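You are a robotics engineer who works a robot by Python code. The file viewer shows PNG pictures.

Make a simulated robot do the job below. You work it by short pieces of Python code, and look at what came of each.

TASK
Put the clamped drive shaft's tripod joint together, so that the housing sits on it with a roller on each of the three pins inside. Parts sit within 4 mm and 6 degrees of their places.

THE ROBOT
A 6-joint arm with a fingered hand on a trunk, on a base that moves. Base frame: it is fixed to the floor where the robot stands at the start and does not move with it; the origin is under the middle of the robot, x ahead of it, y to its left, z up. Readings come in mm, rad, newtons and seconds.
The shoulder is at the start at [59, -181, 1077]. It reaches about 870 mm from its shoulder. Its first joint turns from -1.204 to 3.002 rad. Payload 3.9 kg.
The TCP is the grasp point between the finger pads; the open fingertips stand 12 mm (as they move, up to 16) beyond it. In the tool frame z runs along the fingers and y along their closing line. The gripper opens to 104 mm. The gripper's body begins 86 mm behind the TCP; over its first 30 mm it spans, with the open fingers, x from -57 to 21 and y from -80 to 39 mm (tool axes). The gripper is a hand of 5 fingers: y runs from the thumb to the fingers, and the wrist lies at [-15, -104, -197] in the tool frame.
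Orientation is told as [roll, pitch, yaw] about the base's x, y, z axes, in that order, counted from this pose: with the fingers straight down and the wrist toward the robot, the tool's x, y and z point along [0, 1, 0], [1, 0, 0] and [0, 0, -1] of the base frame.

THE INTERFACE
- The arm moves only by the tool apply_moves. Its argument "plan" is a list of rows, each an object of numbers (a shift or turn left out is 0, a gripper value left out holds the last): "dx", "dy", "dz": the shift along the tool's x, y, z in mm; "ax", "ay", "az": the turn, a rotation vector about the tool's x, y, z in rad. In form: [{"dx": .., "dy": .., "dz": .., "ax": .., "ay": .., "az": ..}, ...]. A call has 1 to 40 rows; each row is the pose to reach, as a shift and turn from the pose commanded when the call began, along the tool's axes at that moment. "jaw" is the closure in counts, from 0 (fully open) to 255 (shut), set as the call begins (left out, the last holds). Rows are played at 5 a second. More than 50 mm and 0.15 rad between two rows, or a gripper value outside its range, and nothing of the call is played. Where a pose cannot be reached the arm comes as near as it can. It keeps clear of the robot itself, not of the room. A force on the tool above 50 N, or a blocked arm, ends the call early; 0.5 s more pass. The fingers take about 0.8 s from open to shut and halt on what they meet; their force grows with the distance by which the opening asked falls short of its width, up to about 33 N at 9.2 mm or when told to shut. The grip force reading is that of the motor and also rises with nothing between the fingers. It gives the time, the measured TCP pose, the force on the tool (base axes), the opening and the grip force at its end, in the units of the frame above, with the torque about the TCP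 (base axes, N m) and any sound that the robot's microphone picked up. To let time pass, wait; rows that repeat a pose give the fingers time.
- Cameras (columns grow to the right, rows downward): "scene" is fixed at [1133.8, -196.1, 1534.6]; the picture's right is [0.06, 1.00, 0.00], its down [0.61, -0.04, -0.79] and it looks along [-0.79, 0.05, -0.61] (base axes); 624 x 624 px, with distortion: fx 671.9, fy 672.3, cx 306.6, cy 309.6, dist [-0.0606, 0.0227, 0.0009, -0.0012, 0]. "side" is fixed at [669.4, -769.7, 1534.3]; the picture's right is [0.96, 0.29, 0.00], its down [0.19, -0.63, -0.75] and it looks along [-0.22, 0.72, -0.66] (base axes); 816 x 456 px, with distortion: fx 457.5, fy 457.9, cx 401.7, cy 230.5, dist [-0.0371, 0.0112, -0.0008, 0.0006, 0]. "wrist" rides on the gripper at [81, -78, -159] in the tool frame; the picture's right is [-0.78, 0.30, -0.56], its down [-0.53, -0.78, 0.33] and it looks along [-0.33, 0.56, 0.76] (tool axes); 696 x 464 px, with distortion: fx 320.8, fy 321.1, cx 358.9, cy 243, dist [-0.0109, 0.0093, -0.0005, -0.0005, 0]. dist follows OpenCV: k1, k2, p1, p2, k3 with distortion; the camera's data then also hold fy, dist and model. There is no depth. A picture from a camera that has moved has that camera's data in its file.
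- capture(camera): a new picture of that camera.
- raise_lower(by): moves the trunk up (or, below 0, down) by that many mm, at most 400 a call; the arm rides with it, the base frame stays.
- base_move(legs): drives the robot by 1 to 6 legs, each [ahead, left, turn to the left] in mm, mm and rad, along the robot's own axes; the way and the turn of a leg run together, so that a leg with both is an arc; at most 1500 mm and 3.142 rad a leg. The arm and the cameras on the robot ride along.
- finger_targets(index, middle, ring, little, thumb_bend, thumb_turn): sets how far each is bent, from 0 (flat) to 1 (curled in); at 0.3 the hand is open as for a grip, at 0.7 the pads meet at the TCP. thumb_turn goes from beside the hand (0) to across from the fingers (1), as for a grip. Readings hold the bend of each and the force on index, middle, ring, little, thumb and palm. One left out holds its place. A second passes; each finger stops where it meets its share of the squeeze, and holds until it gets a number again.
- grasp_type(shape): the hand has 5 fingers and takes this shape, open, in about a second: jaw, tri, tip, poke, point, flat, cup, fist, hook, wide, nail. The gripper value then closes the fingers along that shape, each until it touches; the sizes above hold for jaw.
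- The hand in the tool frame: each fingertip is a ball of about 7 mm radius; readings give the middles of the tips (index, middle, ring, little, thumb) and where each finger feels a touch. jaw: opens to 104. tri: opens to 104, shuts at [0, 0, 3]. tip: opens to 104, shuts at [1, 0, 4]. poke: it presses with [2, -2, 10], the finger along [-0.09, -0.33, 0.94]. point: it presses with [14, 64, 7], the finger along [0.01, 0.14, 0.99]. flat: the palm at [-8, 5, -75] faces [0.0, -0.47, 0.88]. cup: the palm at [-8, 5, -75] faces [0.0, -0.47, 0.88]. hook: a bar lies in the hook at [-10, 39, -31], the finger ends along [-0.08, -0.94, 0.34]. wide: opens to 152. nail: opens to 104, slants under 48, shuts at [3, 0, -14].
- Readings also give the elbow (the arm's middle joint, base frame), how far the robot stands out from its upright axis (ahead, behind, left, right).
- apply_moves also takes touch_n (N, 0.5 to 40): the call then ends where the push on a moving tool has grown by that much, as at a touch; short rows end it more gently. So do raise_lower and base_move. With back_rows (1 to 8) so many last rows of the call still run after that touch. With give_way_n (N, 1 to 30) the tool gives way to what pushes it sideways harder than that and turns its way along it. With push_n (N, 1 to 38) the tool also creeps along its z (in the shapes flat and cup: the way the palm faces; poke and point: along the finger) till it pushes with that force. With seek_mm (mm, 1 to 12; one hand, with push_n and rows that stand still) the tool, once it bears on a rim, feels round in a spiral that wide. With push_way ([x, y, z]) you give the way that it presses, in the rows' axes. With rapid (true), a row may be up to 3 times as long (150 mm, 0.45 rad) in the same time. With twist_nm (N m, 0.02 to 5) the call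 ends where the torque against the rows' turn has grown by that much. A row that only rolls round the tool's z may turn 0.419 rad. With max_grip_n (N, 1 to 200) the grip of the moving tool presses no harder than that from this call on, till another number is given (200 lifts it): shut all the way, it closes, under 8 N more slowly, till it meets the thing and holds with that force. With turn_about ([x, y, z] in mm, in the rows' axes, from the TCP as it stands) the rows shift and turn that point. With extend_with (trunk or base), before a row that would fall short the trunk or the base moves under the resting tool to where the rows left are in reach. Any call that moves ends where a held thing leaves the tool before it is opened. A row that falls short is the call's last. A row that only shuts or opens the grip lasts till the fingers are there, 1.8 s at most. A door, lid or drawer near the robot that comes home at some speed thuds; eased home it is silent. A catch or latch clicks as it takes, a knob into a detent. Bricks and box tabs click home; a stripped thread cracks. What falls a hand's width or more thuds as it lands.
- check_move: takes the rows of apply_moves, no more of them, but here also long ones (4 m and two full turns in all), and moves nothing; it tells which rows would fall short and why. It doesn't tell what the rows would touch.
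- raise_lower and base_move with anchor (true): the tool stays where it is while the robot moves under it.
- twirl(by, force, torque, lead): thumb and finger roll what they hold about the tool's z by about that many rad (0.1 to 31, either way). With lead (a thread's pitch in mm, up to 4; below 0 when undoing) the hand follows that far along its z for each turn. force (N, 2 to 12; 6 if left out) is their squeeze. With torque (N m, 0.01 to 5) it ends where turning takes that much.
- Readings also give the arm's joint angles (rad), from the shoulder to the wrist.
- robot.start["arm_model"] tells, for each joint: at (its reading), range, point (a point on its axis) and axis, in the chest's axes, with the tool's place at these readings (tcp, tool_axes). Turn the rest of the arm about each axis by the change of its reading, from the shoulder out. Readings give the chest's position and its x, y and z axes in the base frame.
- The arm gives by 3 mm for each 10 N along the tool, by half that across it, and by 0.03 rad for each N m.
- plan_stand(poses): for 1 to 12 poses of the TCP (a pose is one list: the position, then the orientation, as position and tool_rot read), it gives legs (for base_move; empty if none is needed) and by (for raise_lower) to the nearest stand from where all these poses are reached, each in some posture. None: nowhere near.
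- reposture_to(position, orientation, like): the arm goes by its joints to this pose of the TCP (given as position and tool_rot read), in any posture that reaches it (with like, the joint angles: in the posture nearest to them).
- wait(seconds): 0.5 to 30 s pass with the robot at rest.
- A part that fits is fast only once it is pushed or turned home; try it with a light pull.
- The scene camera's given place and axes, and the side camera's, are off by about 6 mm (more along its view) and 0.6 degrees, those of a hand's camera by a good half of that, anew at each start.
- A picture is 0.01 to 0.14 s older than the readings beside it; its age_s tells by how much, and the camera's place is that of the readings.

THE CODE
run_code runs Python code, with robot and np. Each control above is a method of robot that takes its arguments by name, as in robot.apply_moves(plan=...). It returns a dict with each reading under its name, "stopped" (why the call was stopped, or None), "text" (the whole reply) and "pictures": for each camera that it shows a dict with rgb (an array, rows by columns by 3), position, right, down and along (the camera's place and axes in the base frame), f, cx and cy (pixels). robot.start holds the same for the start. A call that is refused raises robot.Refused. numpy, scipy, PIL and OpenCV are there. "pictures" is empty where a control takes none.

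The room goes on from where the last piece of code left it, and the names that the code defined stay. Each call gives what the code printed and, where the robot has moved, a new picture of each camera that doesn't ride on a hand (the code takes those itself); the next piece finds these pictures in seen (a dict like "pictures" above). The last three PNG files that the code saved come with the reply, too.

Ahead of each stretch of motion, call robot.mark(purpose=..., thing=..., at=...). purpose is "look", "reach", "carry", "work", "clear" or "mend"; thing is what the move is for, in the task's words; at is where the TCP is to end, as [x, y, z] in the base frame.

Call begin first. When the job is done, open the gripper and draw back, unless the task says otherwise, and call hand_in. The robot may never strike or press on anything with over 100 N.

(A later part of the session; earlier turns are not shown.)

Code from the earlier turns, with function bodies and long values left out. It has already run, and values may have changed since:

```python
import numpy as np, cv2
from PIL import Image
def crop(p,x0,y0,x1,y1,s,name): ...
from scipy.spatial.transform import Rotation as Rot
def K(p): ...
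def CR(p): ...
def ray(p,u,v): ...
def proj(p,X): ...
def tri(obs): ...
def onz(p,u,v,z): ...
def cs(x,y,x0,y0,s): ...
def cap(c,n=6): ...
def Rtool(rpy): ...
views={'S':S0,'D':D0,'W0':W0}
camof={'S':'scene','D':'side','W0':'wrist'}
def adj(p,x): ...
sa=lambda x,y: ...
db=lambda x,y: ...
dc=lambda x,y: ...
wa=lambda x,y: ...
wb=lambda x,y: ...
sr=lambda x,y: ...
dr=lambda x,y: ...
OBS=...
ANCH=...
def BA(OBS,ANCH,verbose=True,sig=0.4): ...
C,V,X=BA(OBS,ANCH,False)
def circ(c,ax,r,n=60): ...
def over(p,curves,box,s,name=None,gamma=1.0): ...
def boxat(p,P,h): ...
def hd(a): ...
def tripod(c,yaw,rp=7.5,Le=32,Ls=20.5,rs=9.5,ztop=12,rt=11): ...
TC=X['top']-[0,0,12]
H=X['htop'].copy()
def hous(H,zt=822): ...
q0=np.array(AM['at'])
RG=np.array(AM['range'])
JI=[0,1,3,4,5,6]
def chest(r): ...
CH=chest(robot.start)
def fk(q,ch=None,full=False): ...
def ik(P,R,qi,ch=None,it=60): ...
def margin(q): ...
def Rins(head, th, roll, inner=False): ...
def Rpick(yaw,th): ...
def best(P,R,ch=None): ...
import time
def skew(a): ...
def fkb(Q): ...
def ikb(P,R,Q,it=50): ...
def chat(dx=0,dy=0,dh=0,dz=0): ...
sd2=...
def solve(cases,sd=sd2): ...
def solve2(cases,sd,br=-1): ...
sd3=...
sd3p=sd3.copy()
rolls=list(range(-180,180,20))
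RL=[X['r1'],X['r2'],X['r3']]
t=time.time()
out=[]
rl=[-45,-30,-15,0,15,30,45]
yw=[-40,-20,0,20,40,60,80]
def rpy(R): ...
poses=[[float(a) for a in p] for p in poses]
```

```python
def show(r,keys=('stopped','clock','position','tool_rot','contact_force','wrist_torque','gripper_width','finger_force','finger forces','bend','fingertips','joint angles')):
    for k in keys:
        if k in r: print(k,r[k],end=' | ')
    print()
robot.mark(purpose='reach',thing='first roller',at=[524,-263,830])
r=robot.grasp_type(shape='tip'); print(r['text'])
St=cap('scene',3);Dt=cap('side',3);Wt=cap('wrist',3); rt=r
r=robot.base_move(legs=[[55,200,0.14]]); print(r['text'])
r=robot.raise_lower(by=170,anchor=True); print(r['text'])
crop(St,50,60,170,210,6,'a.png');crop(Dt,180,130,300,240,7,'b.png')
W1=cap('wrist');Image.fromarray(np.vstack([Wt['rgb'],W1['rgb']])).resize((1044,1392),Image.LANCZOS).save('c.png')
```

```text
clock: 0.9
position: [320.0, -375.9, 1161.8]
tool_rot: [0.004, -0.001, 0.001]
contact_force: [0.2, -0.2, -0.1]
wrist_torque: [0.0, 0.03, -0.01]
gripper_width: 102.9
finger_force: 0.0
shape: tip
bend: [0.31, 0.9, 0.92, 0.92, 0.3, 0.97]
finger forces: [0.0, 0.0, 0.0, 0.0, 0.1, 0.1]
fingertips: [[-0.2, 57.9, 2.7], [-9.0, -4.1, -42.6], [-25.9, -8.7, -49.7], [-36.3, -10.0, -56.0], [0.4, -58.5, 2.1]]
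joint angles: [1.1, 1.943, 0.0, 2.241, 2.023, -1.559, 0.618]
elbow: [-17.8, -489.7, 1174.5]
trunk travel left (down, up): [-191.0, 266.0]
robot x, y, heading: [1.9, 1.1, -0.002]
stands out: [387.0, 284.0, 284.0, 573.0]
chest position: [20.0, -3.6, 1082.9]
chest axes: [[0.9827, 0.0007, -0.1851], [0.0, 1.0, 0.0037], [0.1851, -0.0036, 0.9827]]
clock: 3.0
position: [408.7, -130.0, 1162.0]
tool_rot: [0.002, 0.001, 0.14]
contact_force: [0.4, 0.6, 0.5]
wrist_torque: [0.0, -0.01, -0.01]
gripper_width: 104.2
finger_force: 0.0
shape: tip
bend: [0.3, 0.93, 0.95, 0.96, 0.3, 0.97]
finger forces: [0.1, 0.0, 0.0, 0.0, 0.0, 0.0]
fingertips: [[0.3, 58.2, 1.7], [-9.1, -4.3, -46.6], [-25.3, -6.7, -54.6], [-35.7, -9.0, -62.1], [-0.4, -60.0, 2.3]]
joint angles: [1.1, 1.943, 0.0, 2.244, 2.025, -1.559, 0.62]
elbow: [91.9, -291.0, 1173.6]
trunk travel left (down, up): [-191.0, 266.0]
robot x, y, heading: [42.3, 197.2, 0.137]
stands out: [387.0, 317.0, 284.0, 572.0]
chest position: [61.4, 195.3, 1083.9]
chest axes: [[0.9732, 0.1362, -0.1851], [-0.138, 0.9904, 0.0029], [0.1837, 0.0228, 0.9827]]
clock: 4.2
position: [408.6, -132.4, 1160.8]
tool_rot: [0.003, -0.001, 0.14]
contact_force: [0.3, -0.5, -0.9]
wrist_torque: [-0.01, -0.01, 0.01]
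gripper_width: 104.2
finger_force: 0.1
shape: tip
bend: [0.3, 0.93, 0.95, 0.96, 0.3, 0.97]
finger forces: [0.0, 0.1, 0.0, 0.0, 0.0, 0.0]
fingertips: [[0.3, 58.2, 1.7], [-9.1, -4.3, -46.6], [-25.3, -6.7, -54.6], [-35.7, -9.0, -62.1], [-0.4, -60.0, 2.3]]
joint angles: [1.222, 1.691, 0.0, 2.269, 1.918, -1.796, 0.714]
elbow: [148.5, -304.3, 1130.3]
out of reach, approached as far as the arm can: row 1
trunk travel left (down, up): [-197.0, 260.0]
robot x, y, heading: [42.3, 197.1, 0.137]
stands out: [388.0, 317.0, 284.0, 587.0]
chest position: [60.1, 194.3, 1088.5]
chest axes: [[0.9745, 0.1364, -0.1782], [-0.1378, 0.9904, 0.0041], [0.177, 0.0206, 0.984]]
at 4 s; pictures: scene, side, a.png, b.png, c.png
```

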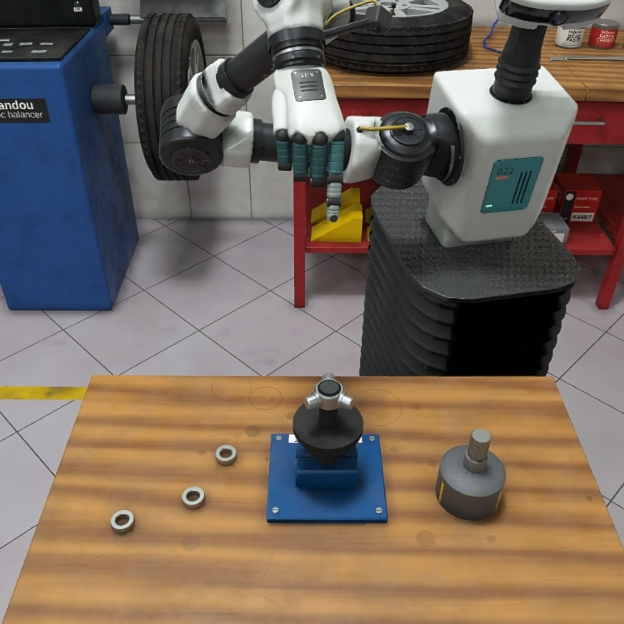

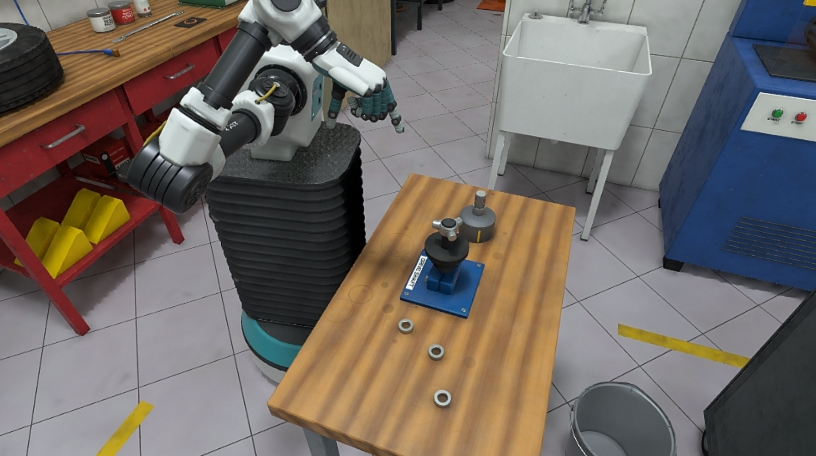

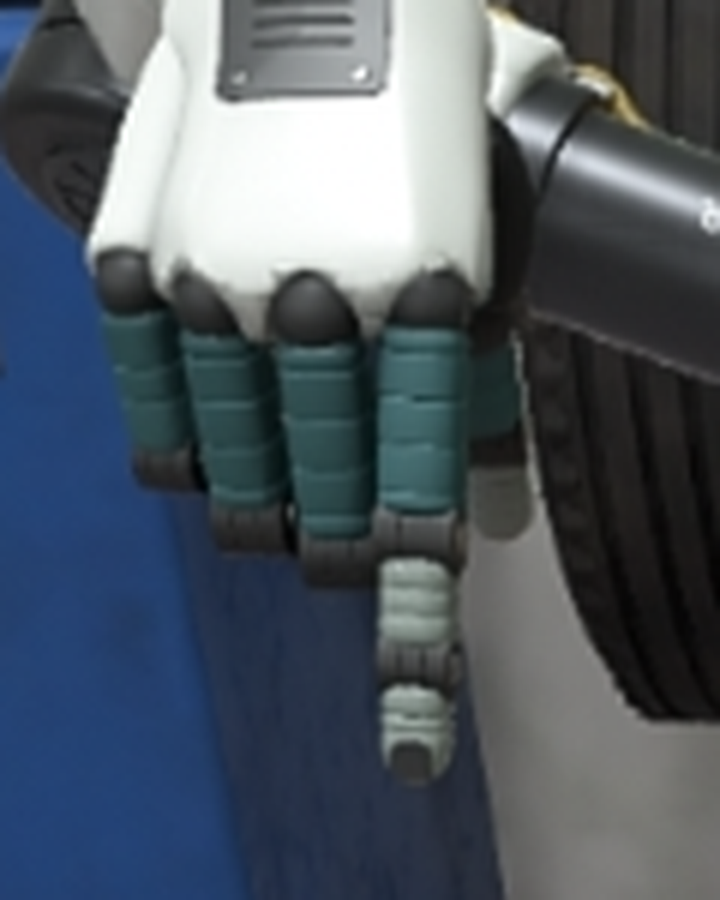

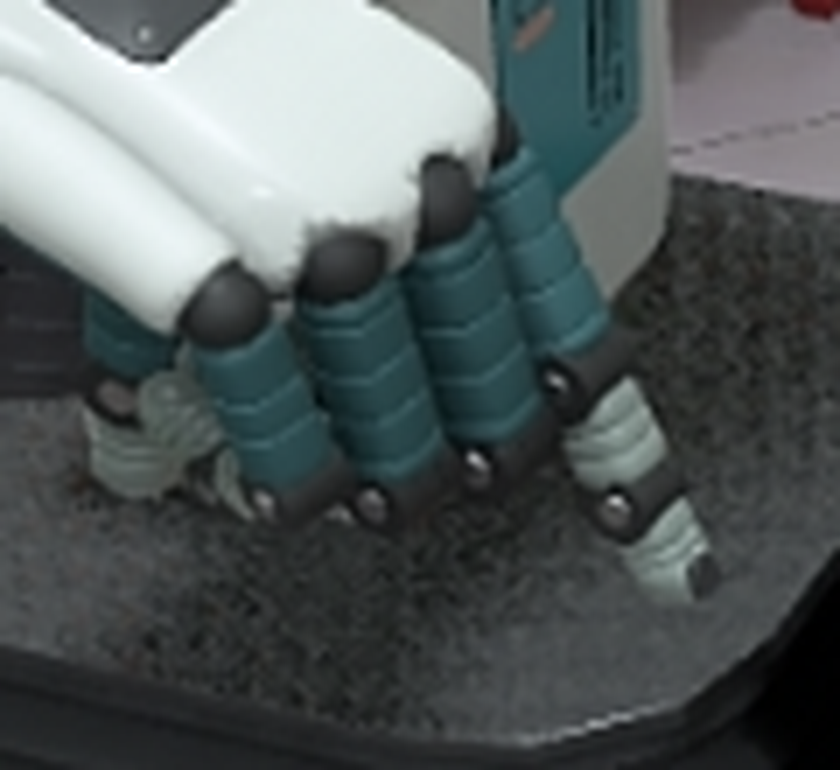

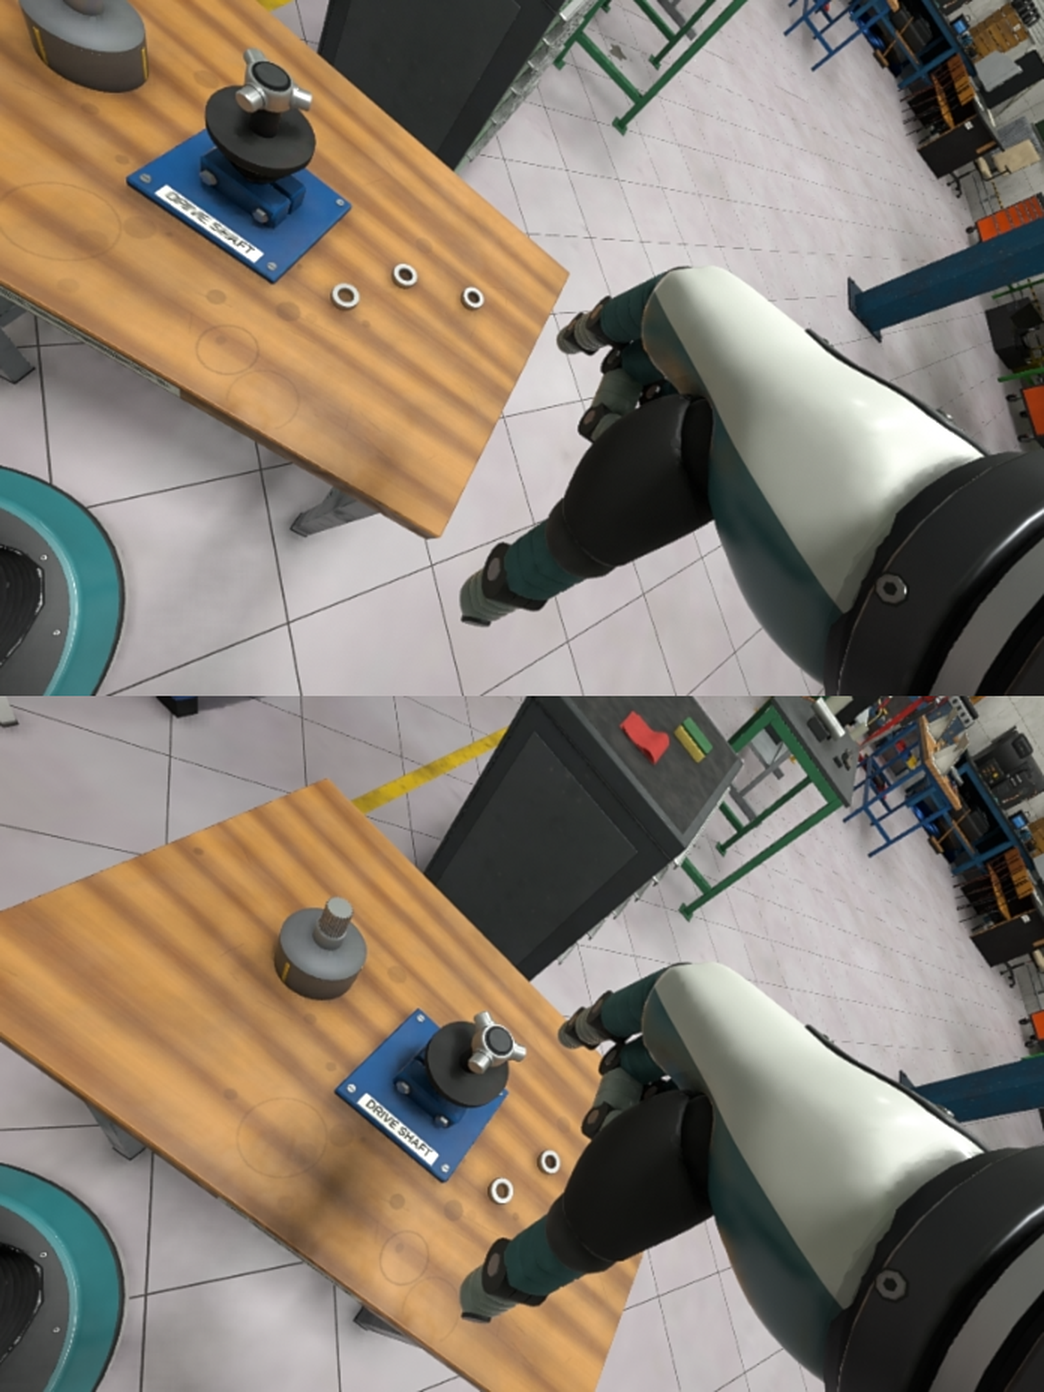

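```python
rcur=r
views['W1']=W1;camof['W1']='wrist'
def camV(p): return adj(p,C['wrist'])
w=camV(W1)
ims=[over(w,[np.array([X[k]]) for k in X]+tripod(TC,57,7.7,29.5,18.5),(200,190,390,350),7)]
Image.fromarray(ims[0]).save('a.png')
over(w,[np.array([X[k]]) for k in X]+hous(H),(160,110,270,220),8,'b.png')
CH1=chest(rcur)
def chat(dx=0,dy=0,dh=0,dz=0):
    # absolute base place; trunk dz from the start (chest taken to straighten as it rises)
    Rz=Rot.from_euler('z',dh,degrees=True).as_matrix()
    pit=max(0.186-0.0011*dz,0.0)
    return Rz@(np.array([18-0.18*min(dz,170),-4,1083+dz]))+[dx,dy,0],Rz@Rot.from_euler('y',pit).as_matrix()
rolls=[45,60,75,90,105,120,135]
for dx,dy,dh in ((42,197,8),(60,300,8),(60,380,0),(70,380,8),(70,450,0),(70,450,-10)):
  for dz in (0,100,170):
    s=''
    for th in (20,40):
        Q,mg=solve2([(TC+hd(57)*35,Rins(57,th,r_),chat(dx,dy,dh,dz)) for r_ in rolls],sd3)
        s+=f' th{th} {mg}'
    print(dx,dy,dh,dz,s)
```

```text
42 197 8 0  th20 [-1.   -1.   -1.   -1.   -1.    0.14  0.28] th40 [-1.   -1.   -1.    0.01  0.22  0.26  0.28]
42 197 8 100  th20 [-1.   -1.   -1.   -1.    0.09  0.22  0.31] th40 [-1.   -1.   -1.    0.14  0.27  0.28  0.31]
42 197 8 170  th20 [-1.   -1.   -1.    0.07  0.19  0.3   0.32] th40 [-1.   -1.    0.08  0.25  0.29  0.3   0.33]
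60 300 8 0  th20 [-1.   -1.   -1.   -1.   -1.    0.15  0.29] th40 [-1.   -1.   -1.   -1.    0.17  0.37  0.54]
60 300 8 100  th20 [-1.   -1.   -1.   -1.    0.12  0.26  0.38] th40 [-1.   -1.   -1.    0.13  0.32  0.5   0.55]
60 300 8 170  th20 [-1.   -1.    0.01  0.12  0.24  0.36  0.46] th40 [-1.   -1.    0.09  0.27  0.45  0.52  0.54]
60 380 0 0  th20 [-1.   -1.   -1.    0.02  0.15  0.3   0.45] th40 [-1.   -1.   -1.    0.11  0.31  0.51  0.59]
60 380 0 100  th20 [-1.    0.01  0.06  0.17  0.29  0.43  0.54] th40 [-1.   -1.    0.11  0.28  0.48  0.55  0.57]
60 380 0 170  th20 [-1.   -1.    0.24  0.31  0.42  0.52  0.52] th40 [0.06 0.13 0.26 0.43 0.53 0.54 0.56]
70 380 8 0  th20 [-1.   -1.   -1.   -1.    0.02  0.16  0.3 ] th40 [-1.   -1.   -1.   -1.    0.14  0.33  0.51]
70 380 8 100  th20 [-1.   -1.   -1.    0.04  0.17  0.3   0.42] th40 [-1.   -1.   -1.    0.14  0.33  0.51  0.64]
70 380 8 170  th20 [-1.    0.04  0.09  0.19  0.3   0.42  0.52] th40 [-1.   -1.    0.13  0.3   0.48  0.64  0.71]
70 450 0 0  th20 [-1.   -1.   -1.    0.09  0.21  0.35  0.49] th40 [-1.   -1.   -1.    0.14  0.33  0.53  0.71]
70 450 0 100  th20 [-1.    0.08  0.16  0.25  0.36  0.49  0.61] th40 [-1.    0.05  0.17  0.33  0.52  0.7   0.74]
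70 450 0 170  th20 [-1.   -1.    0.12  0.41  0.51  0.61  0.6 ] th40 [0.16 0.22 0.33 0.49 0.67 0.69 0.7 ]
70 450 -10 0  th20 [-1.   -0.09  0.1   0.2   0.33  0.47  0.47] th40 [-1.   -1.    0.12  0.28  0.48  0.49  0.51]
70 450 -10 100  th20 [-1.   -1.    0.06  0.37  0.46  0.46  0.47] th40 [-0.02  0.18  0.3   0.47  0.48  0.49  0.52]
70 450 -10 170  th20 [-1.   -1.   -1.   -0.    0.27  0.36  0.36] th40 [-1.    0.25  0.46  0.48  0.48  0.49  0.52]
at 4 s; pictures: a.png, b.png
```

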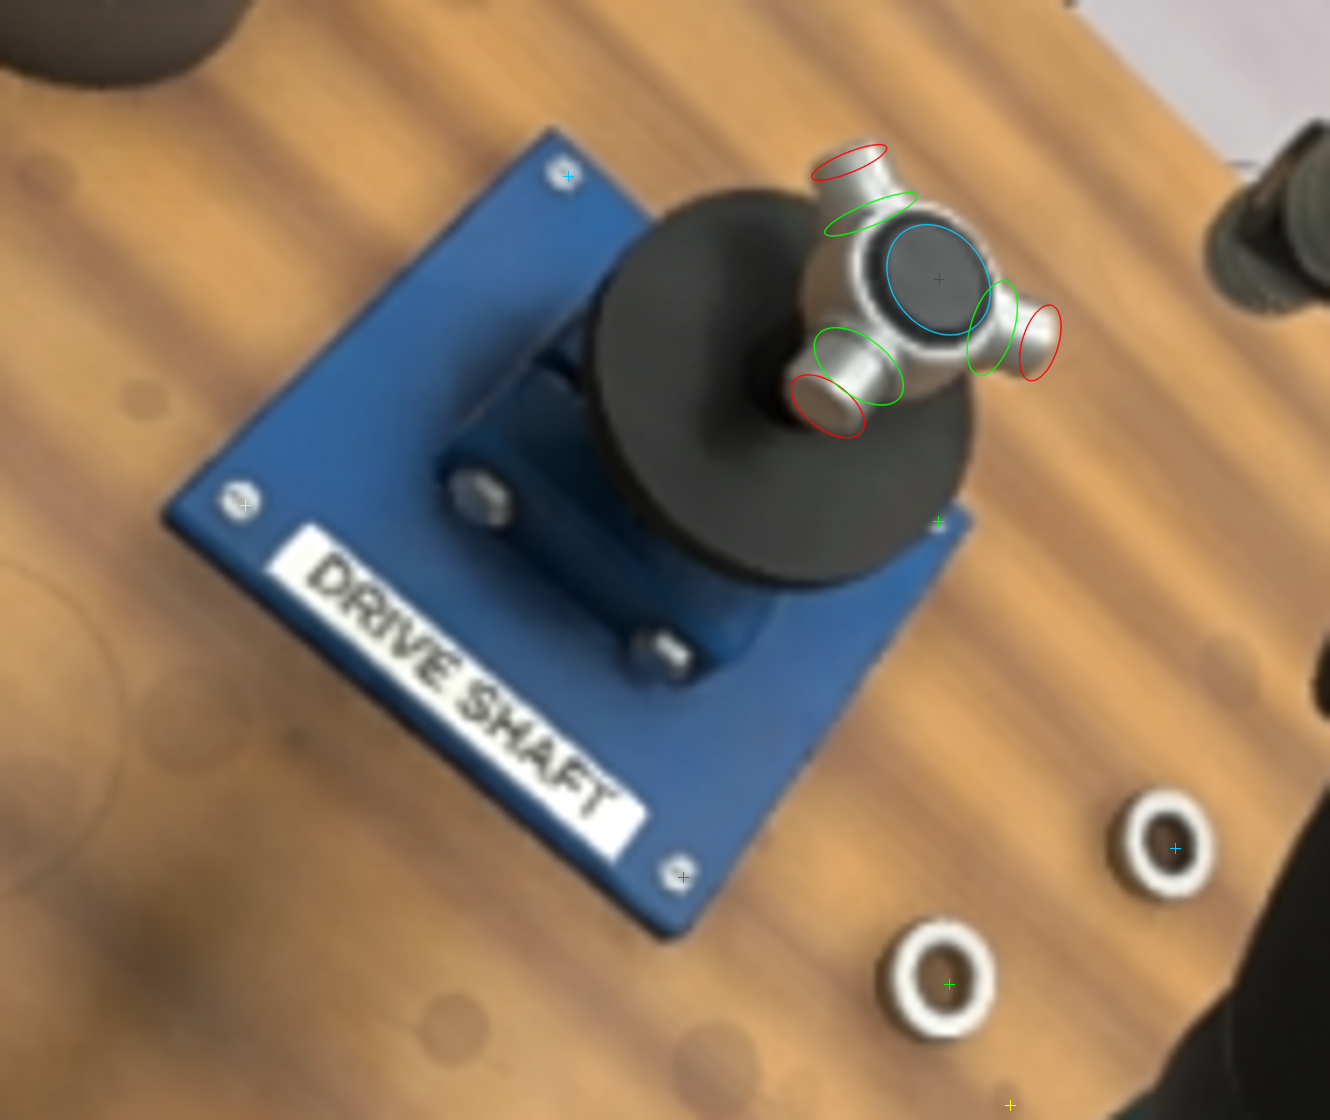

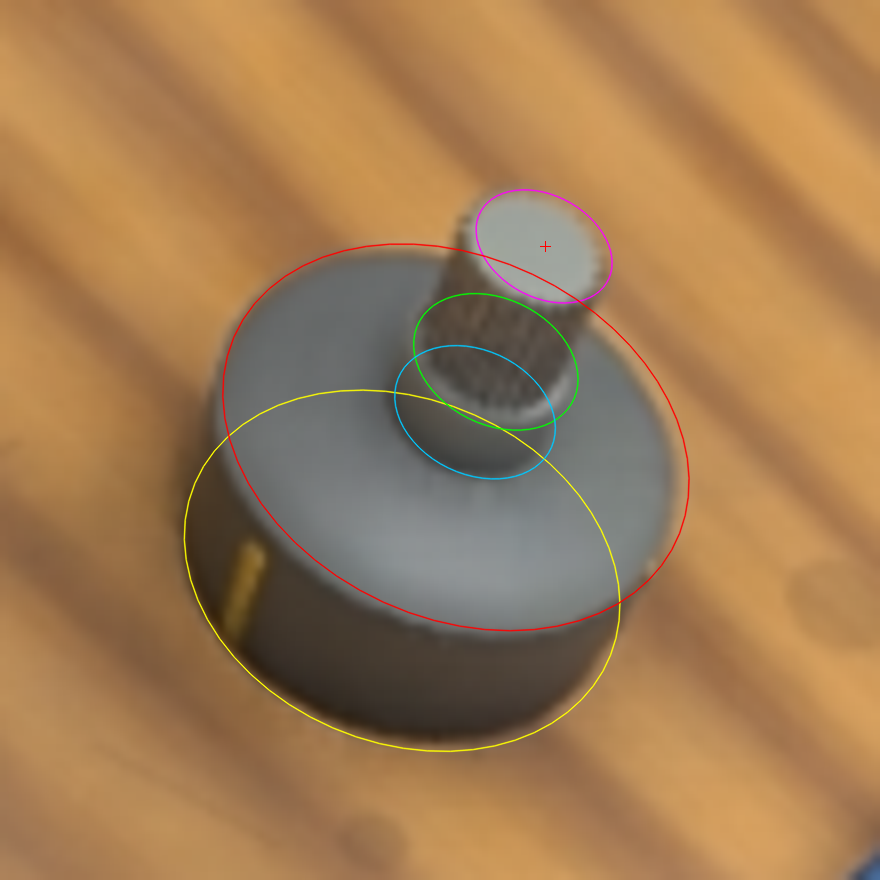

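```python
w1=lambda x,y:cs(x,y,200,190,7)
for k,uv in {'top':w1(936,278),'s++':w1(563,172),'s-+':w1(240,500),'s--':w1(677,872),'r1':w1(943,978),'r2':w1(1169,843),'htop':cs(537,245,160,110,8),'k1':w1(1003,1099)}.items(): OBS[k]['W1']=uv
C,V,X=BA(OBS,ANCH)
TC=X['top']-[0,0,12];H=X['htop'].copy()
boot=lambda z,r:[(circ([TC[0],TC[1],z],[0,0,1],r),4)]
ims=[over(V[v],tripod(TC,57,7.7,29.5,18.5)+boot(TC[2]-42,41.5),boxat(V[v],TC-[0,0,25],45),7,gamma=0.7) for v in ['S','D','W0','W1']]
Image.fromarray(np.vstack([np.hstack(ims[:2]),np.hstack(ims[2:])])).save('a.png')
```

```text
scene [ 0.58 -1.15  3.38] [-0.51 -0.16  0.33]
side [-1.65  1.26 -1.05] [-0.09 -0.38 -0.18]
wrist [-1.27  0.19 -3.64] [0.25 0.15 0.2 ]
top [ 566.64 -130.78  988.87] [1.52 1.27 1.3 ] {'S': [-0.2, -0.1], 'D': [0.0, 0.0], 'W0': [0.1, 0.1], 'W1': [-0.2, -0.2]}
s+- [ 621.95 -198.17  835.14] [1.76 1.37 1.68] {'S': [0.1, 0.1], 'D': [0.0, -0.2], 'W0': [0.1, 0.2]}
s++ [630.36 -70.14 835.15] [1.9  1.61 1.7 ] {'S': [0.1, 0.0], 'D': [-0.1, 0.0], 'W1': [0.1, 0.1]}
s-- [ 504.43 -190.62  835.17] [1.54 1.26 1.67] {'S': [0.1, 0.1], 'D': [-0.0, 0.1], 'W0': [-0.1, 0.0], 'W1': [0.1, 0.1]}
s-+ [512.47 -63.15 835.08] [1.65 1.51 1.69] {'S': [-0.1, -0.0], 'W0': [-0.1, -0.2], 'W1': [0.0, 0.1]}
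htop [603.6   49.39 934.03] [1.89 1.78 1.62] {'S': [-0.0, -0.1], 'D': [-0.0, 0.3], 'W1': [-0.0, -0.2]}
r1 [ 524.22 -262.39  831.75] [1.54 1.21 1.64] {'S': [-0.0, 0.1], 'D': [-0.1, -0.1], 'W0': [-0.1, -0.1], 'W1': [0.0, 0.1]}
r2 [ 592.49 -301.85  831.75] [1.65 1.26 1.64] {'S': [-0.1, 0.1], 'D': [0.0, -0.2], 'W0': [-0.1, 0.0], 'W1': [0.0, 0.1]}
r3 [ 623.83 -386.17  831.73] [1.69 1.3  1.65] {'S': [-0.1, 0.0], 'D': [0.1, -0.3], 'W0': [-0.0, 0.2]}
k1 [ 513.06 -296.21  821.1 ] [1.53 1.19 1.68] {'S': [0.2, 0.3], 'D': [-0.0, 0.2], 'W0': [-0.2, 0.2], 'W1': [0.1, 0.1]}
k2 [ 416.47 -197.79  821.05] [1.67 1.34 1.71] {'S': [0.2, 0.2], 'D': [-0.3, 0.2]}
c-- [ 347.78 -476.35  820.81] [1.45 1.18 1.7 ] {'S': [0.2, -0.6], 'D': [-0.1, 0.1], 'W0': [0.2, -0.3]}
c-+ [392.69 242.83 820.86] [2.65 2.86 1.72] {'S': [-0.2, -0.2], 'D': [0.5, -0.3]}
S [-0.09 -0.79]
S [-1.13  0.11]
S [ 0.9  -1.81]
S [1.04 1.12]
D [ 0.2  -0.17]
D [-0.65  0.56]
W0 [1.04 3.43]
W0 [-1.44 -2.11]
at 4 s; pictures: a.png
```

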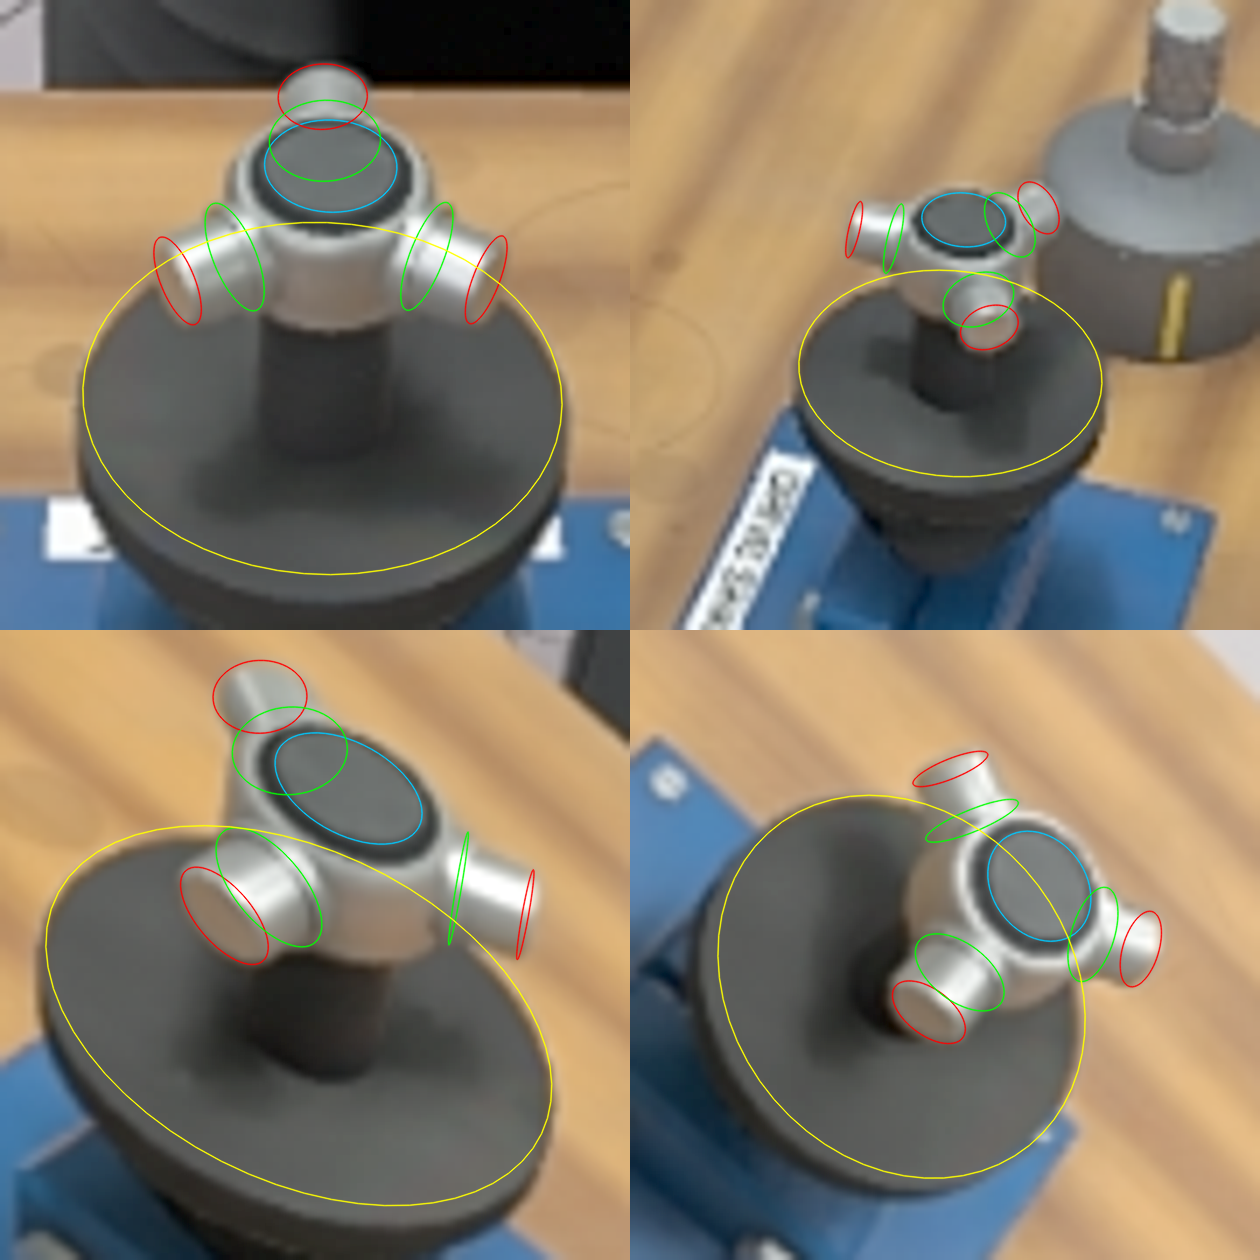

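```python
RL=[X['r1'],X['r2'],X['r3']]
TH=40
for dz in (6,170,230):
    ch=chat(42,197,7.85,dz) if dz!=6 else CH1
    print('dz',dz)
    for nm,h,rolls in (('A',177,[-60,-30,0,30,60]),('B',297,[-45,-30,-15,0]),('C',57,[80,90,100,110,120])):
        Q,mg=solve2([(TC+hd(h)*35,Rins(h,TH,r_),ch) for r_ in rolls],np.vstack([sd3,sd2]))
        for r_,q,m in zip(rolls,Q,mg):
            if m>0: 
                p,R,pts,_=fk(q,ch,True); print('  ',nm,r_,q[JI],round(m,2),'elbow',pts[2].round(),'wrist',pts[4].round())
    for i,P in enumerate(RL):
        yw=[-30,0,30,60]
        Q,mg=solve2([(P,Rpick(y,TH),ch) for y in yw],np.vstack([sd3,sd2]))
        for r_,q,m in zip(yw,Q,mg):
            if m>0: 
                p,R,pts,_=fk(q,ch,True); print('   r',i+1,r_,q[JI],round(m,2),'elbow',pts[2].round(),'wrist',pts[4].round())
```

```text
dz 6
   A -60 [ 0.14  0.15  2.18 -1.42 -1.1   1.47] 0.33 elbow [147. -21. 754.] wrist [379.  31. 944.]
   A -30 [ 0.38  0.03  2.31 -1.08 -1.44  1.3 ] 0.2 elbow [219.  29. 764.] wrist [ 379.   27. 1025.]
   B -45 [ 0.45  1.3   1.21  2.82 -1.33 -0.84] 0.04 elbow [ 219. -285. 1006.] wrist [ 517. -376.  984.]
   B -30 [ 0.52  1.32  1.29  2.59 -1.33 -0.53] 0.27 elbow [ 222. -286. 1015.] wrist [ 523. -372. 1024.]
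   B -15 [ 0.68  1.25  1.32  2.28 -1.47 -0.19] 0.54 elbow [ 242. -276. 1005.] wrist [ 539. -364. 1061.]
   B 0 [ 0.88  1.11  1.3   1.98 -1.73  0.09] 0.28 elbow [ 280. -254.  990.] wrist [ 562. -352. 1092.]
   C 90 [ 0.93 -0.1   1.54 -1.17 -1.99 -2.17] 0.01 elbow [363.  93. 863.] wrist [ 576.   96. 1081.]
   C 100 [ 0.86 -0.13  1.58 -1.24 -1.85 -2.06] 0.16 elbow [345.  99. 846.] wrist [ 563.  105. 1060.]
   C 110 [ 0.79 -0.15  1.61 -1.32 -1.71 -1.93] 0.25 elbow [326. 102. 831.] wrist [ 552.  112. 1036.]
   C 120 [ 0.72 -0.15  1.61 -1.41 -1.58 -1.77] 0.25 elbow [309. 100. 818.] wrist [ 546.  116. 1010.]
   r 1 -30 [-0.5   2.06  2.13  0.78 -1.41  1.56] 0.38 elbow [ 284. -248. 1185.] wrist [ 491. -110.  992.]
   r 2 -30 [ 0.61  0.57  1.58 -0.32 -1.69  0.16] 0.32 elbow [ 290. -133.  842.] wrist [ 560. -150.  992.]
   r 2 0 [ 0.21  0.99  1.91  0.2  -1.37  0.18] 0.61 elbow [ 196. -244.  900.] wrist [ 488. -186.  992.]
   r 3 -30 [ 0.74  0.67  1.26 -0.23 -1.46  0.13] 0.54 elbow [ 313. -158.  880.] wrist [ 591. -234.  992.]
   r 3 0 [ 0.33  1.02  1.6   0.31 -1.16  0.02] 0.85 elbow [ 217. -248.  917.] wrist [ 519. -271.  992.]
   r 3 60 [-0.21  1.73  1.24  2.68 -0.59 -2.04] 0.18 elbow [ 215. -293. 1120.] wrist [ 472. -419.  992.]
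dz 170
   A -60 [-0.15  0.14  1.68 -1.74 -1.12  2.16] 0.54 elbow [ 81. -29. 926.] wrist [379.  31. 944.]
   A -30 [-0.1   0.06  1.91 -1.24 -1.17  1.97] 0.46 elbow [ 93.   0. 923.] wrist [ 379.   27. 1025.]
   A 0 [-0.04  0.17  2.13 -0.66 -1.47  1.98] 0.38 elbow [118. -32. 928.] wrist [ 377.  -16. 1092.]
   A 30 [-0.16  0.68  2.31  0.12 -1.57  2.61] 0.21 elbow [ 109. -188.  997.] wrist [ 373.  -88. 1129.]
   B -45 [ 0.62  0.87  0.6   2.3  -1.69 -1.09] 0.3 elbow [ 275. -210. 1099.] wrist [ 517. -376.  984.]
   B -30 [ 0.53  0.92  0.85  2.18 -1.56 -0.8 ] 0.45 elbow [ 256. -222. 1097.] wrist [ 523. -372. 1024.]
   B -15 [ 0.56  0.91  0.96  1.97 -1.57 -0.52] 0.44 elbow [ 260. -221. 1100.] wrist [ 539. -365. 1061.]
   B 0 [ 0.66  0.86  0.96  1.71 -1.69 -0.29] 0.31 elbow [ 281. -207. 1103.] wrist [ 562. -353. 1092.]
   C 80 [ 0.62 -0.08  1.22 -0.92 -1.87 -1.85] 0.14 elbow [ 303.   76. 1003.] wrist [ 593.   85. 1100.]
   C 90 [ 0.55 -0.1   1.25 -1.03 -1.75 -1.73] 0.26 elbow [285.  80. 990.] wrist [ 576.   96. 1081.]
   C 100 [ 0.5  -0.11  1.26 -1.14 -1.64 -1.6 ] 0.29 elbow [269.  82. 980.] wrist [ 563.  105. 1060.]
   C 110 [ 0.45 -0.12  1.25 -1.26 -1.53 -1.43] 0.28 elbow [256.  81. 971.] wrist [ 552.  112. 1036.]
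   C 120 [ 0.41 -0.11  1.2  -1.39 -1.46 -1.24] 0.29 elbow [247.  77. 965.] wrist [ 546.  116. 1010.]
   r 1 -30 [ 0.16  0.38  1.46 -0.52 -1.41  0.43] 0.59 elbow [187. -90. 956.] wrist [ 491. -110.  992.]
   r 1 0 [-0.13  0.56  1.72 -0.24 -1.07  0.19] 0.79 elbow [ 111. -155.  973.] wrist [ 420. -147.  992.]
   r 1 30 [-0.42  0.89  1.79  0.08 -0.58  0.03] 0.58 elbow [  72. -242. 1053.] wrist [ 376. -215.  992.]
   r 1 60 [-0.63  1.28  1.76  1.11 -0.1  -0.89] 0.1 elbow [ 105. -298. 1161.] wrist [ 372. -295.  992.]
   r 2 -30 [ 0.41  0.4   1.08 -0.52 -1.24  0.42] 0.77 elbow [259. -86. 987.] wrist [ 560. -150.  992.]
   r 2 0 [ 0.13  0.55  1.41 -0.19 -0.96  0.06] 0.95 elbow [ 182. -142.  979.] wrist [ 488. -187.  992.]
   r 2 30 [-0.08  0.79  1.54  0.38 -0.62 -0.42] 0.62 elbow [ 136. -211. 1020.] wrist [ 444. -254.  992.]
   r 2 60 [-0.09  1.03  1.43  1.53 -0.58 -1.56] 0.58 elbow [ 147. -258. 1083.] wrist [ 440. -335.  992.]
   r 3 -30 [ 0.66  0.49  0.59 -0.53 -0.94  0.43] 0.29 elbow [ 316. -105. 1043.] wrist [ 591. -234.  992.]
   r 3 0 [ 0.32  0.63  1.06 -0.05 -0.75 -0.08] 0.75 elbow [ 231. -158. 1011.] wrist [ 519. -271.  992.]
   r 3 30 [ 0.16  0.83  1.19  0.77 -0.56 -0.88] 0.56 elbow [ 191. -213. 1040.] wrist [ 476. -339.  992.]
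   r 3 60 [ 0.44  0.92  0.77  1.62 -0.93 -2.09] 0.47 elbow [ 240. -226. 1087.] wrist [ 472. -419.  992.]
dz 230
   A -60 [-0.14  0.13  1.48 -1.84 -1.16  2.36] 0.53 elbow [ 83. -26. 986.] wrist [379.  31. 944.]
   A -30 [-0.14  0.07  1.75 -1.32 -1.12  2.2 ] 0.47 elbow [ 79.  -4. 984.] wrist [ 379.   27. 1025.]
   A 0 [-0.12  0.15  2.   -0.71 -1.3   2.12] 0.52 elbow [ 89. -29. 986.] wrist [ 377.  -16. 1092.]
   A 30 [-0.21  0.53  2.18 -0.01 -1.41  2.53] 0.34 elbow [  85. -149. 1029.] wrist [ 373.  -88. 1129.]
   B -15 [ 0.67  0.81  0.67  1.83 -1.63 -0.73] 0.37 elbow [ 289. -195. 1155.] wrist [ 539. -365. 1061.]
   B 0 [ 0.73  0.78  0.72  1.59 -1.69 -0.49] 0.32 elbow [ 302. -185. 1159.] wrist [ 562. -353. 1092.]
   C 80 [ 0.57 -0.08  1.1  -0.89 -1.76 -1.72] 0.24 elbow [ 291.   73. 1053.] wrist [ 593.   85. 1100.]
   C 90 [ 0.51 -0.1   1.13 -1.01 -1.66 -1.59] 0.31 elbow [ 274.   77. 1042.] wrist [ 576.   96. 1081.]
   C 100 [ 0.46 -0.11  1.12 -1.13 -1.55 -1.44] 0.3 elbow [ 260.   78. 1033.] wrist [ 563.  105. 1060.]
   C 110 [ 0.42 -0.11  1.08 -1.27 -1.47 -1.26] 0.3 elbow [ 250.   77. 1027.] wrist [ 552.  112. 1036.]
   C 120 [ 0.4  -0.1   1.02 -1.41 -1.42 -1.06] 0.31 elbow [ 244.   73. 1023.] wrist [ 546.  116. 1010.]
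   r 1 -30 [ 0.16  0.33  1.27 -0.59 -1.25  0.54] 0.73 elbow [ 187.  -75. 1011.] wrist [ 491. -110.  992.]
   r 1 0 [-0.1   0.46  1.52 -0.36 -0.9   0.23] 0.87 elbow [ 113. -127. 1018.] wrist [ 420. -147.  992.]
   r 1 30 [-0.31  0.69  1.61  0.08 -0.49 -0.18] 0.49 elbow [  74. -194. 1062.] wrist [ 376. -215.  992.]
   r 1 60 [-0.38  1.    1.61  1.41 -0.34 -1.46] 0.34 elbow [  93. -260. 1137.] wrist [ 372. -295.  992.]
   r 2 -30 [ 0.44  0.35  0.83 -0.62 -1.06  0.56] 0.53 elbow [ 268.  -72. 1048.] wrist [ 560. -150.  992.]
   r 2 0 [ 0.16  0.47  1.2  -0.31 -0.77  0.12] 0.77 elbow [ 189. -119. 1029.] wrist [ 488. -187.  992.]
   r 2 30 [-0.01  0.66  1.35  0.37 -0.5  -0.57] 0.5 elbow [ 147. -176. 1053.] wrist [ 444. -254.  992.]
   r 2 60 [ 0.04  0.87  1.22  1.55 -0.64 -1.8 ] 0.64 elbow [ 165. -225. 1103.] wrist [ 440. -335.  992.]
   r 3 0 [ 0.4   0.55  0.77 -0.2  -0.52 -0.01] 0.47 elbow [ 252. -133. 1067.] wrist [ 519. -271.  992.]
   r 3 30 [ 0.27  0.72  0.95  0.86 -0.46 -1.14] 0.46 elbow [ 217. -184. 1084.] wrist [ 476. -339.  992.]
at 4 s; pictures: none, as the robot has not moved
```

```python
def detJ(q):
    p,r,pts,axs=fk(q,CH,True); J=np.vstack([np.cross(axs,p-pts).T/300,axs.T]); return np.linalg.det(J)
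def Q7(a): return np.array([a[0],a[1],0,a[2],a[3],a[4],a[5]],float)
qc=np.array(rcur['joint angles'])
print('start',detJ(q0),'now',detJ(qc))
for nm,a in {'r3':[0.33,1.02,1.6,0.31,-1.16,0.02],'B':[0.68,1.25,1.32,2.28,-1.47,-0.19],'A':[-0.1,0.06,1.91,-1.24,-1.17,1.97],'A0':[-0.04,0.17,2.13,-0.66,-1.47,1.98],'C':[0.5,-0.11,1.26,-1.14,-1.64,-1.6],'r1':[-0.13,0.56,1.72,-0.24,-1.07,0.19],'r2':[0.21,0.99,1.91,0.2,-1.37,0.18]}.items():
    print(nm,detJ(Q7(a)))
q=Q7([0.33,1.02,1.6,0.31,-1.16,0.02])
for y in (0,10,20,30,40):
    q,e=ik(RL[2],Rpick(y,TH),q,CH1); print(y,q[JI],e,detJ(q))
print([round(detJ(qc+(Q7([0.33,1.02,1.6,0.31,-1.16,0.02])-qc)*s),3) for s in np.linspace(0,1,11)])
print([round(detJ(Q7([0.68,1.25,1.32,2.28,-1.47,-0.19])*s+Q7([0.33,1.02,1.6,0.31,-1.16,0.02])*(1-s)),3) for s in np.linspace(0,1,11)])
print(fk(qc,CH1)[0],rcur['position'])
```

```text
start 0.13569225292088732 now 0.0017652850415038725
r3 -0.46070979681126645
B -0.5797012984493998
A -0.8013028697504001
A0 -0.5876038754497134
C -1.612831645631194
r1 -0.7425167923435246
r2 -0.333793775181742
0 [ 0.33  1.02  1.6   0.31 -1.16  0.02] 3.8817347213647236e-05 -0.4545824809833701
10 [ 0.1   1.25  1.65  0.5  -0.91  0.08] 1.7164931931292207e-05 -0.18343404722590764
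20 [ 0.1   1.27  1.65  0.7  -0.79 -0.16] 0.10548120410365222 -0.17531340354149202
30 [-0.09  1.45  1.69  1.06 -0.54 -0.36] 0.37806977578670214 -0.03173036862556359
40 [-0.18  1.63  1.63  1.4  -0.32 -0.66] 0.3047281813334976 0.037045743695515124
[np.float64(0.002), np.float64(-0.005), np.float64(-0.016), np.float64(-0.035), np.float64(-0.065), np.float64(-0.106), np.float64(-0.159), np.float64(-0.224), np.float64(-0.299), np.float64(-0.379), np.float64(-0.461)]
[np.float64(-0.461), np.float64(-0.468), np.float64(-0.475), np.float64(-0.482), np.float64(-0.491), np.float64(-0.502), np.float64(-0.516), np.float64(-0.533), np.float64(-0.55), np.float64(-0.567), np.float64(-0.58)]
[ 408.95 -127.55 1162.44] [408.6, -132.4, 1160.8]
at 4 s; pictures: none, as the robot has not moved
```

```python
def seg(a,b,ra,rb,n=4): return [list(np.array(a)*(1-s)+np.array(b)*s)+[ra*(1-s)+rb*s] for s in np.linspace(0,1,n)]
def handS(w=30,wide=False):
    h=w/2+7
    s=seg((0,h,8),(3,h+12,-6),7,8,3)+seg((3,h+12,-6),(5,h+19,-30),8,9)+seg((5,h+19,-30),(9,22,-72),10,11,5)
    s+=seg((0,-h,8),(0,-h-14,-10),7,9,3)+seg((0,-h-14,-10),(0,-h-24,-40),9,11)+seg((0,-h-24,-40),(0,-45,-90),12,20)
    for x,dzz in ((-12,0),(-30,-5),(-48,-16)):
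        s+=seg((x,20,-72+dzz),(x,31,-24+dzz),11,10)+seg((x,31,-24+dzz),(x*0.85,6,-22+dzz),10,9)+seg((x*0.85,6,-22+dzz),(x*0.8,-5,-46+dzz),9,7)
    for x in (4,-17,-38): s+=seg((x,12,-80),(x,-35,-125),21,24)
    s+=seg((-15,-45,-130),(-15,-104,-197),38,45)+[[81,-78,-159,32],[45,-78,-165,18]]
    return np.array(s)
def cyl(P,c,r,z0,z1):
    dr_=np.hypot(P[:,0]-c[0],P[:,1]-c[1])-r; dz=np.maximum(z0-P[:,2],P[:,2]-z1)
    return np.where((dr_>0)&(dz>0),np.hypot(dr_,dz),np.maximum(dr_,dz))
ZT=821.0
def clear(P,R,q=None,ch=None,w=30,skip=()):
    hs=handS(w); S_=P+hs[:,:3]@R.T; rr=hs[:,3]
    if q is not None:
        pts=fk(q,ch,True)[2]; a=np.array(seg(pts[2],pts[3],60,50)+seg(pts[3],pts[4]-AXw(q,ch)*75,50,48,6)+seg(pts[4]-AXw(q,ch)*75,pts[4],48,48))
        S_=np.vstack([S_,a[:,:3]]);rr=np.r_[rr,a[:,3]]
    d={'table':np.where(S_[:,0]+rr>365,S_[:,2]-ZT,999),'hub':cyl(S_,TC,17,TC[2]-50,TC[2]+12),'pins':cyl(S_,TC,31,TC[2]-15,TC[2]+15),'boot':cyl(S_,TC,43,ZT,TC[2]-46),'plate':cyl(S_,TC,100,ZT,ZT+14),
       'hous':np.minimum(cyl(S_,H,41,ZT,ZT+58),cyl(S_,H,14,ZT,H[2]))}
    return {k:round(float((v-rr).min()),1) for k,v in d.items() if k not in skip}
def AXw(q,ch):
    _,_,pts,axs=fk(q,ch,True); a=axs[4]; 
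    return a if np.dot(pts[4]-pts[3],a)>0 else -a
def minclear(path):
    o={}
    for c in path:
        for k,v in c.items(): o[k]=min(o.get(k,1e9),v)
    return o
GOFF=np.array([0,0,8.])   # pinch point in the tool frame
Rp=Rpick(0,TH); Pp=np.array([RL[2][0],RL[2][1],ZT+7.5])-Rp@GOFF
Ppre=Pp+[0,0,110]
qpre,e=ik(Ppre,Rp,Q7([0.33,1.02,1.6,0.31,-1.16,0.02]),CH1); print(qpre,e,detJ(qpre))
qk,e=ik(Pp,Rp,qpre,CH1); print(qk,clear(Pp,Rp,qk,CH1,42))
for s in np.linspace(0,1,11):
    q=qc+(qpre-qc)*s; P,R=fk(q,CH1); print(P.round(),clear(P,R,q,CH1,104))
for nm,h,ro in (('A',177,-30),('B',297,-15),('C',57,100)):
    R=Rins(h,TH,ro); print(nm,clear(TC+hd(h)*26-R@GOFF,R,w=40))
```

```text
[ 0.55  1.11  0.    1.68  0.44 -1.4  -0.09] 1.289242612871481e-05 -0.34175655237067243
[ 0.33  1.02  0.    1.62  0.3  -1.18  0.02] {'table': 0.5, 'hub': 26.9, 'pins': 14.8, 'boot': 3.3, 'plate': 37.4, 'hous': 192.7}
[ 409. -128. 1162.] {'table': 326.6, 'hub': 178.3, 'pins': 169.7, 'boot': 223.9, 'plate': 312.6, 'hous': 292.7}
[ 448. -144. 1163.] {'table': 323.8, 'hub': 168.7, 'pins': 162.9, 'boot': 222.0, 'plate': 317.2, 'hous': 291.1}
[ 485. -164. 1159.] {'table': 316.6, 'hub': 162.8, 'pins': 159.0, 'boot': 219.9, 'plate': 305.9, 'hous': 293.4}
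[ 520. -187. 1149.] {'table': 304.4, 'hub': 157.7, 'pins': 152.4, 'boot': 209.3, 'plate': 291.2, 'hous': 299.2}
[ 551. -212. 1133.] {'table': 287.1, 'hub': 152.2, 'pins': 141.6, 'boot': 190.4, 'plate': 273.5, 'hous': 308.4}
[ 578. -240. 1112.] {'table': 265.0, 'hub': 142.1, 'pins': 130.2, 'boot': 174.1, 'plate': 252.1, 'hous': 320.9}
[ 600. -268. 1085.] {'table': 238.6, 'hub': 143.2, 'pins': 129.7, 'boot': 163.1, 'plate': 229.1, 'hous': 310.8}
[ 616. -298. 1054.] {'table': 204.2, 'hub': 144.6, 'pins': 138.4, 'boot': 160.6, 'plate': 207.6, 'hous': 284.4}
[ 625. -327. 1019.] {'table': 175.6, 'hub': 102.1, 'pins': 94.8, 'boot': 152.4, 'plate': 190.8, 'hous': 261.7}
[ 628. -355.  982.] {'table': 143.5, 'hub': 64.0, 'pins': 53.7, 'boot': 106.3, 'plate': 181.1, 'hous': 245.5}
[ 624. -381.  945.] {'table': 110.5, 'hub': 43.9, 'pins': 29.7, 'boot': 63.1, 'plate': 147.4, 'hous': 235.0}
A {'table': 135.4, 'hub': 11.0, 'pins': -3.0, 'boot': 25.5, 'plate': 121.4, 'hous': 132.8}
B {'table': 141.9, 'hub': 12.8, 'pins': -1.2, 'boot': 32.0, 'plate': 127.9, 'hous': 176.4}
C {'table': 95.7, 'hub': 2.4, 'pins': 4.6, 'boot': -6.0, 'plate': 81.7, 'hous': 32.9}
at 4 s; pictures: none, as the robot has not moved
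```

```python
L=lambda a:[float(x) for x in a]
def pose(r): return np.array(r['position'],float),Rtool(r['tool_rot'])
Rp=Rpick(8,TH); Pp=np.array([RL[2][0],RL[2][1],ZT+7.5])-Rp@GOFF
Ppre=Pp+[0,-5,85]
qpre,e=ik(Ppre,Rp,qpre,CH1); print(qpre,e,detJ(qpre))
qk,e=ik(Pp,Rp,qpre,CH1); print(qk,e,detJ(qk),clear(Pp,Rp,qk,CH1,42))
print(minclear([clear(*fk(qc+(qpre-qc)*s,CH1),qc+(qpre-qc)*s,CH1,104) for s in np.linspace(0,1,21)]))
robot.mark(purpose='reach',thing='first roller',at=L(Pp))
r=robot.reposture_to(position=L(Ppre),orientation=L(rpy(Rp)),like=L(qpre)); print(r['text']); rcur=r
W2=cap('wrist'); 
over(camV(W2),[np.array([X[k]]) for k in X]+tripod(TC,57,8,30,18.5)+[circ(P,[0,0,1],14.5) for P in RL],(0,0,696,464),2,'a.png')
```

```text
[ 0.12  1.49  0.    1.72  0.7  -0.99  0.16] 0.02916783460909087 0.06987957143806224
[ 0.15  1.2   0.    1.66  0.46 -0.99  0.07] 2.116746133300355e-05 -0.23170356565955955 {'table': 0.5, 'hub': 57.3, 'pins': 44.8, 'boot': 32.5, 'plate': 37.8, 'hous': 217.8}
{'table': 84.0, 'hub': 49.2, 'pins': 35.0, 'boot': 54.4, 'plate': 123.1, 'hous': 239.6}
clock: 12.7
position: [624.8, -385.0, 918.5]
tool_rot: [-0.694, 0.004, 0.14]
contact_force: [-0.2, 0.5, -0.8]
wrist_torque: [0.02, 0.03, 0.0]
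gripper_width: 104.2
finger_force: 0.0
shape: tip
bend: [0.3, 0.93, 0.95, 0.96, 0.3, 0.97]
finger forces: [0.0, 0.0, 0.0, 0.0, 0.0, 0.1]
fingertips: [[0.3, 58.2, 1.7], [-9.1, -4.3, -46.6], [-25.3, -6.7, -54.6], [-35.7, -9.0, -62.1], [-0.4, -60.0, 2.3]]
joint angles: [0.291, 1.553, 0.0, 1.414, -2.149, 0.925, 2.896]
elbow: [193.3, -299.8, 1083.4]
trunk travel left (down, up): [-197.0, 260.0]
robot x, y, heading: [42.3, 197.1, 0.137]
stands out: [564.0, 317.0, 284.0, 676.0]
chest position: [60.5, 194.3, 1092.1]
chest axes: [[0.9749, 0.1365, -0.1757], [-0.1379, 0.9904, 0.0043], [0.1746, 0.02, 0.9844]]
code6:19: RuntimeWarning: invalid value encountered in cast
  else: cv2.polylines(im,[np.round(uv*16).astype(np.int32)],False,col,1,cv2.LINE_AA,4)
at 13 s; pictures: scene, side, a.png
```

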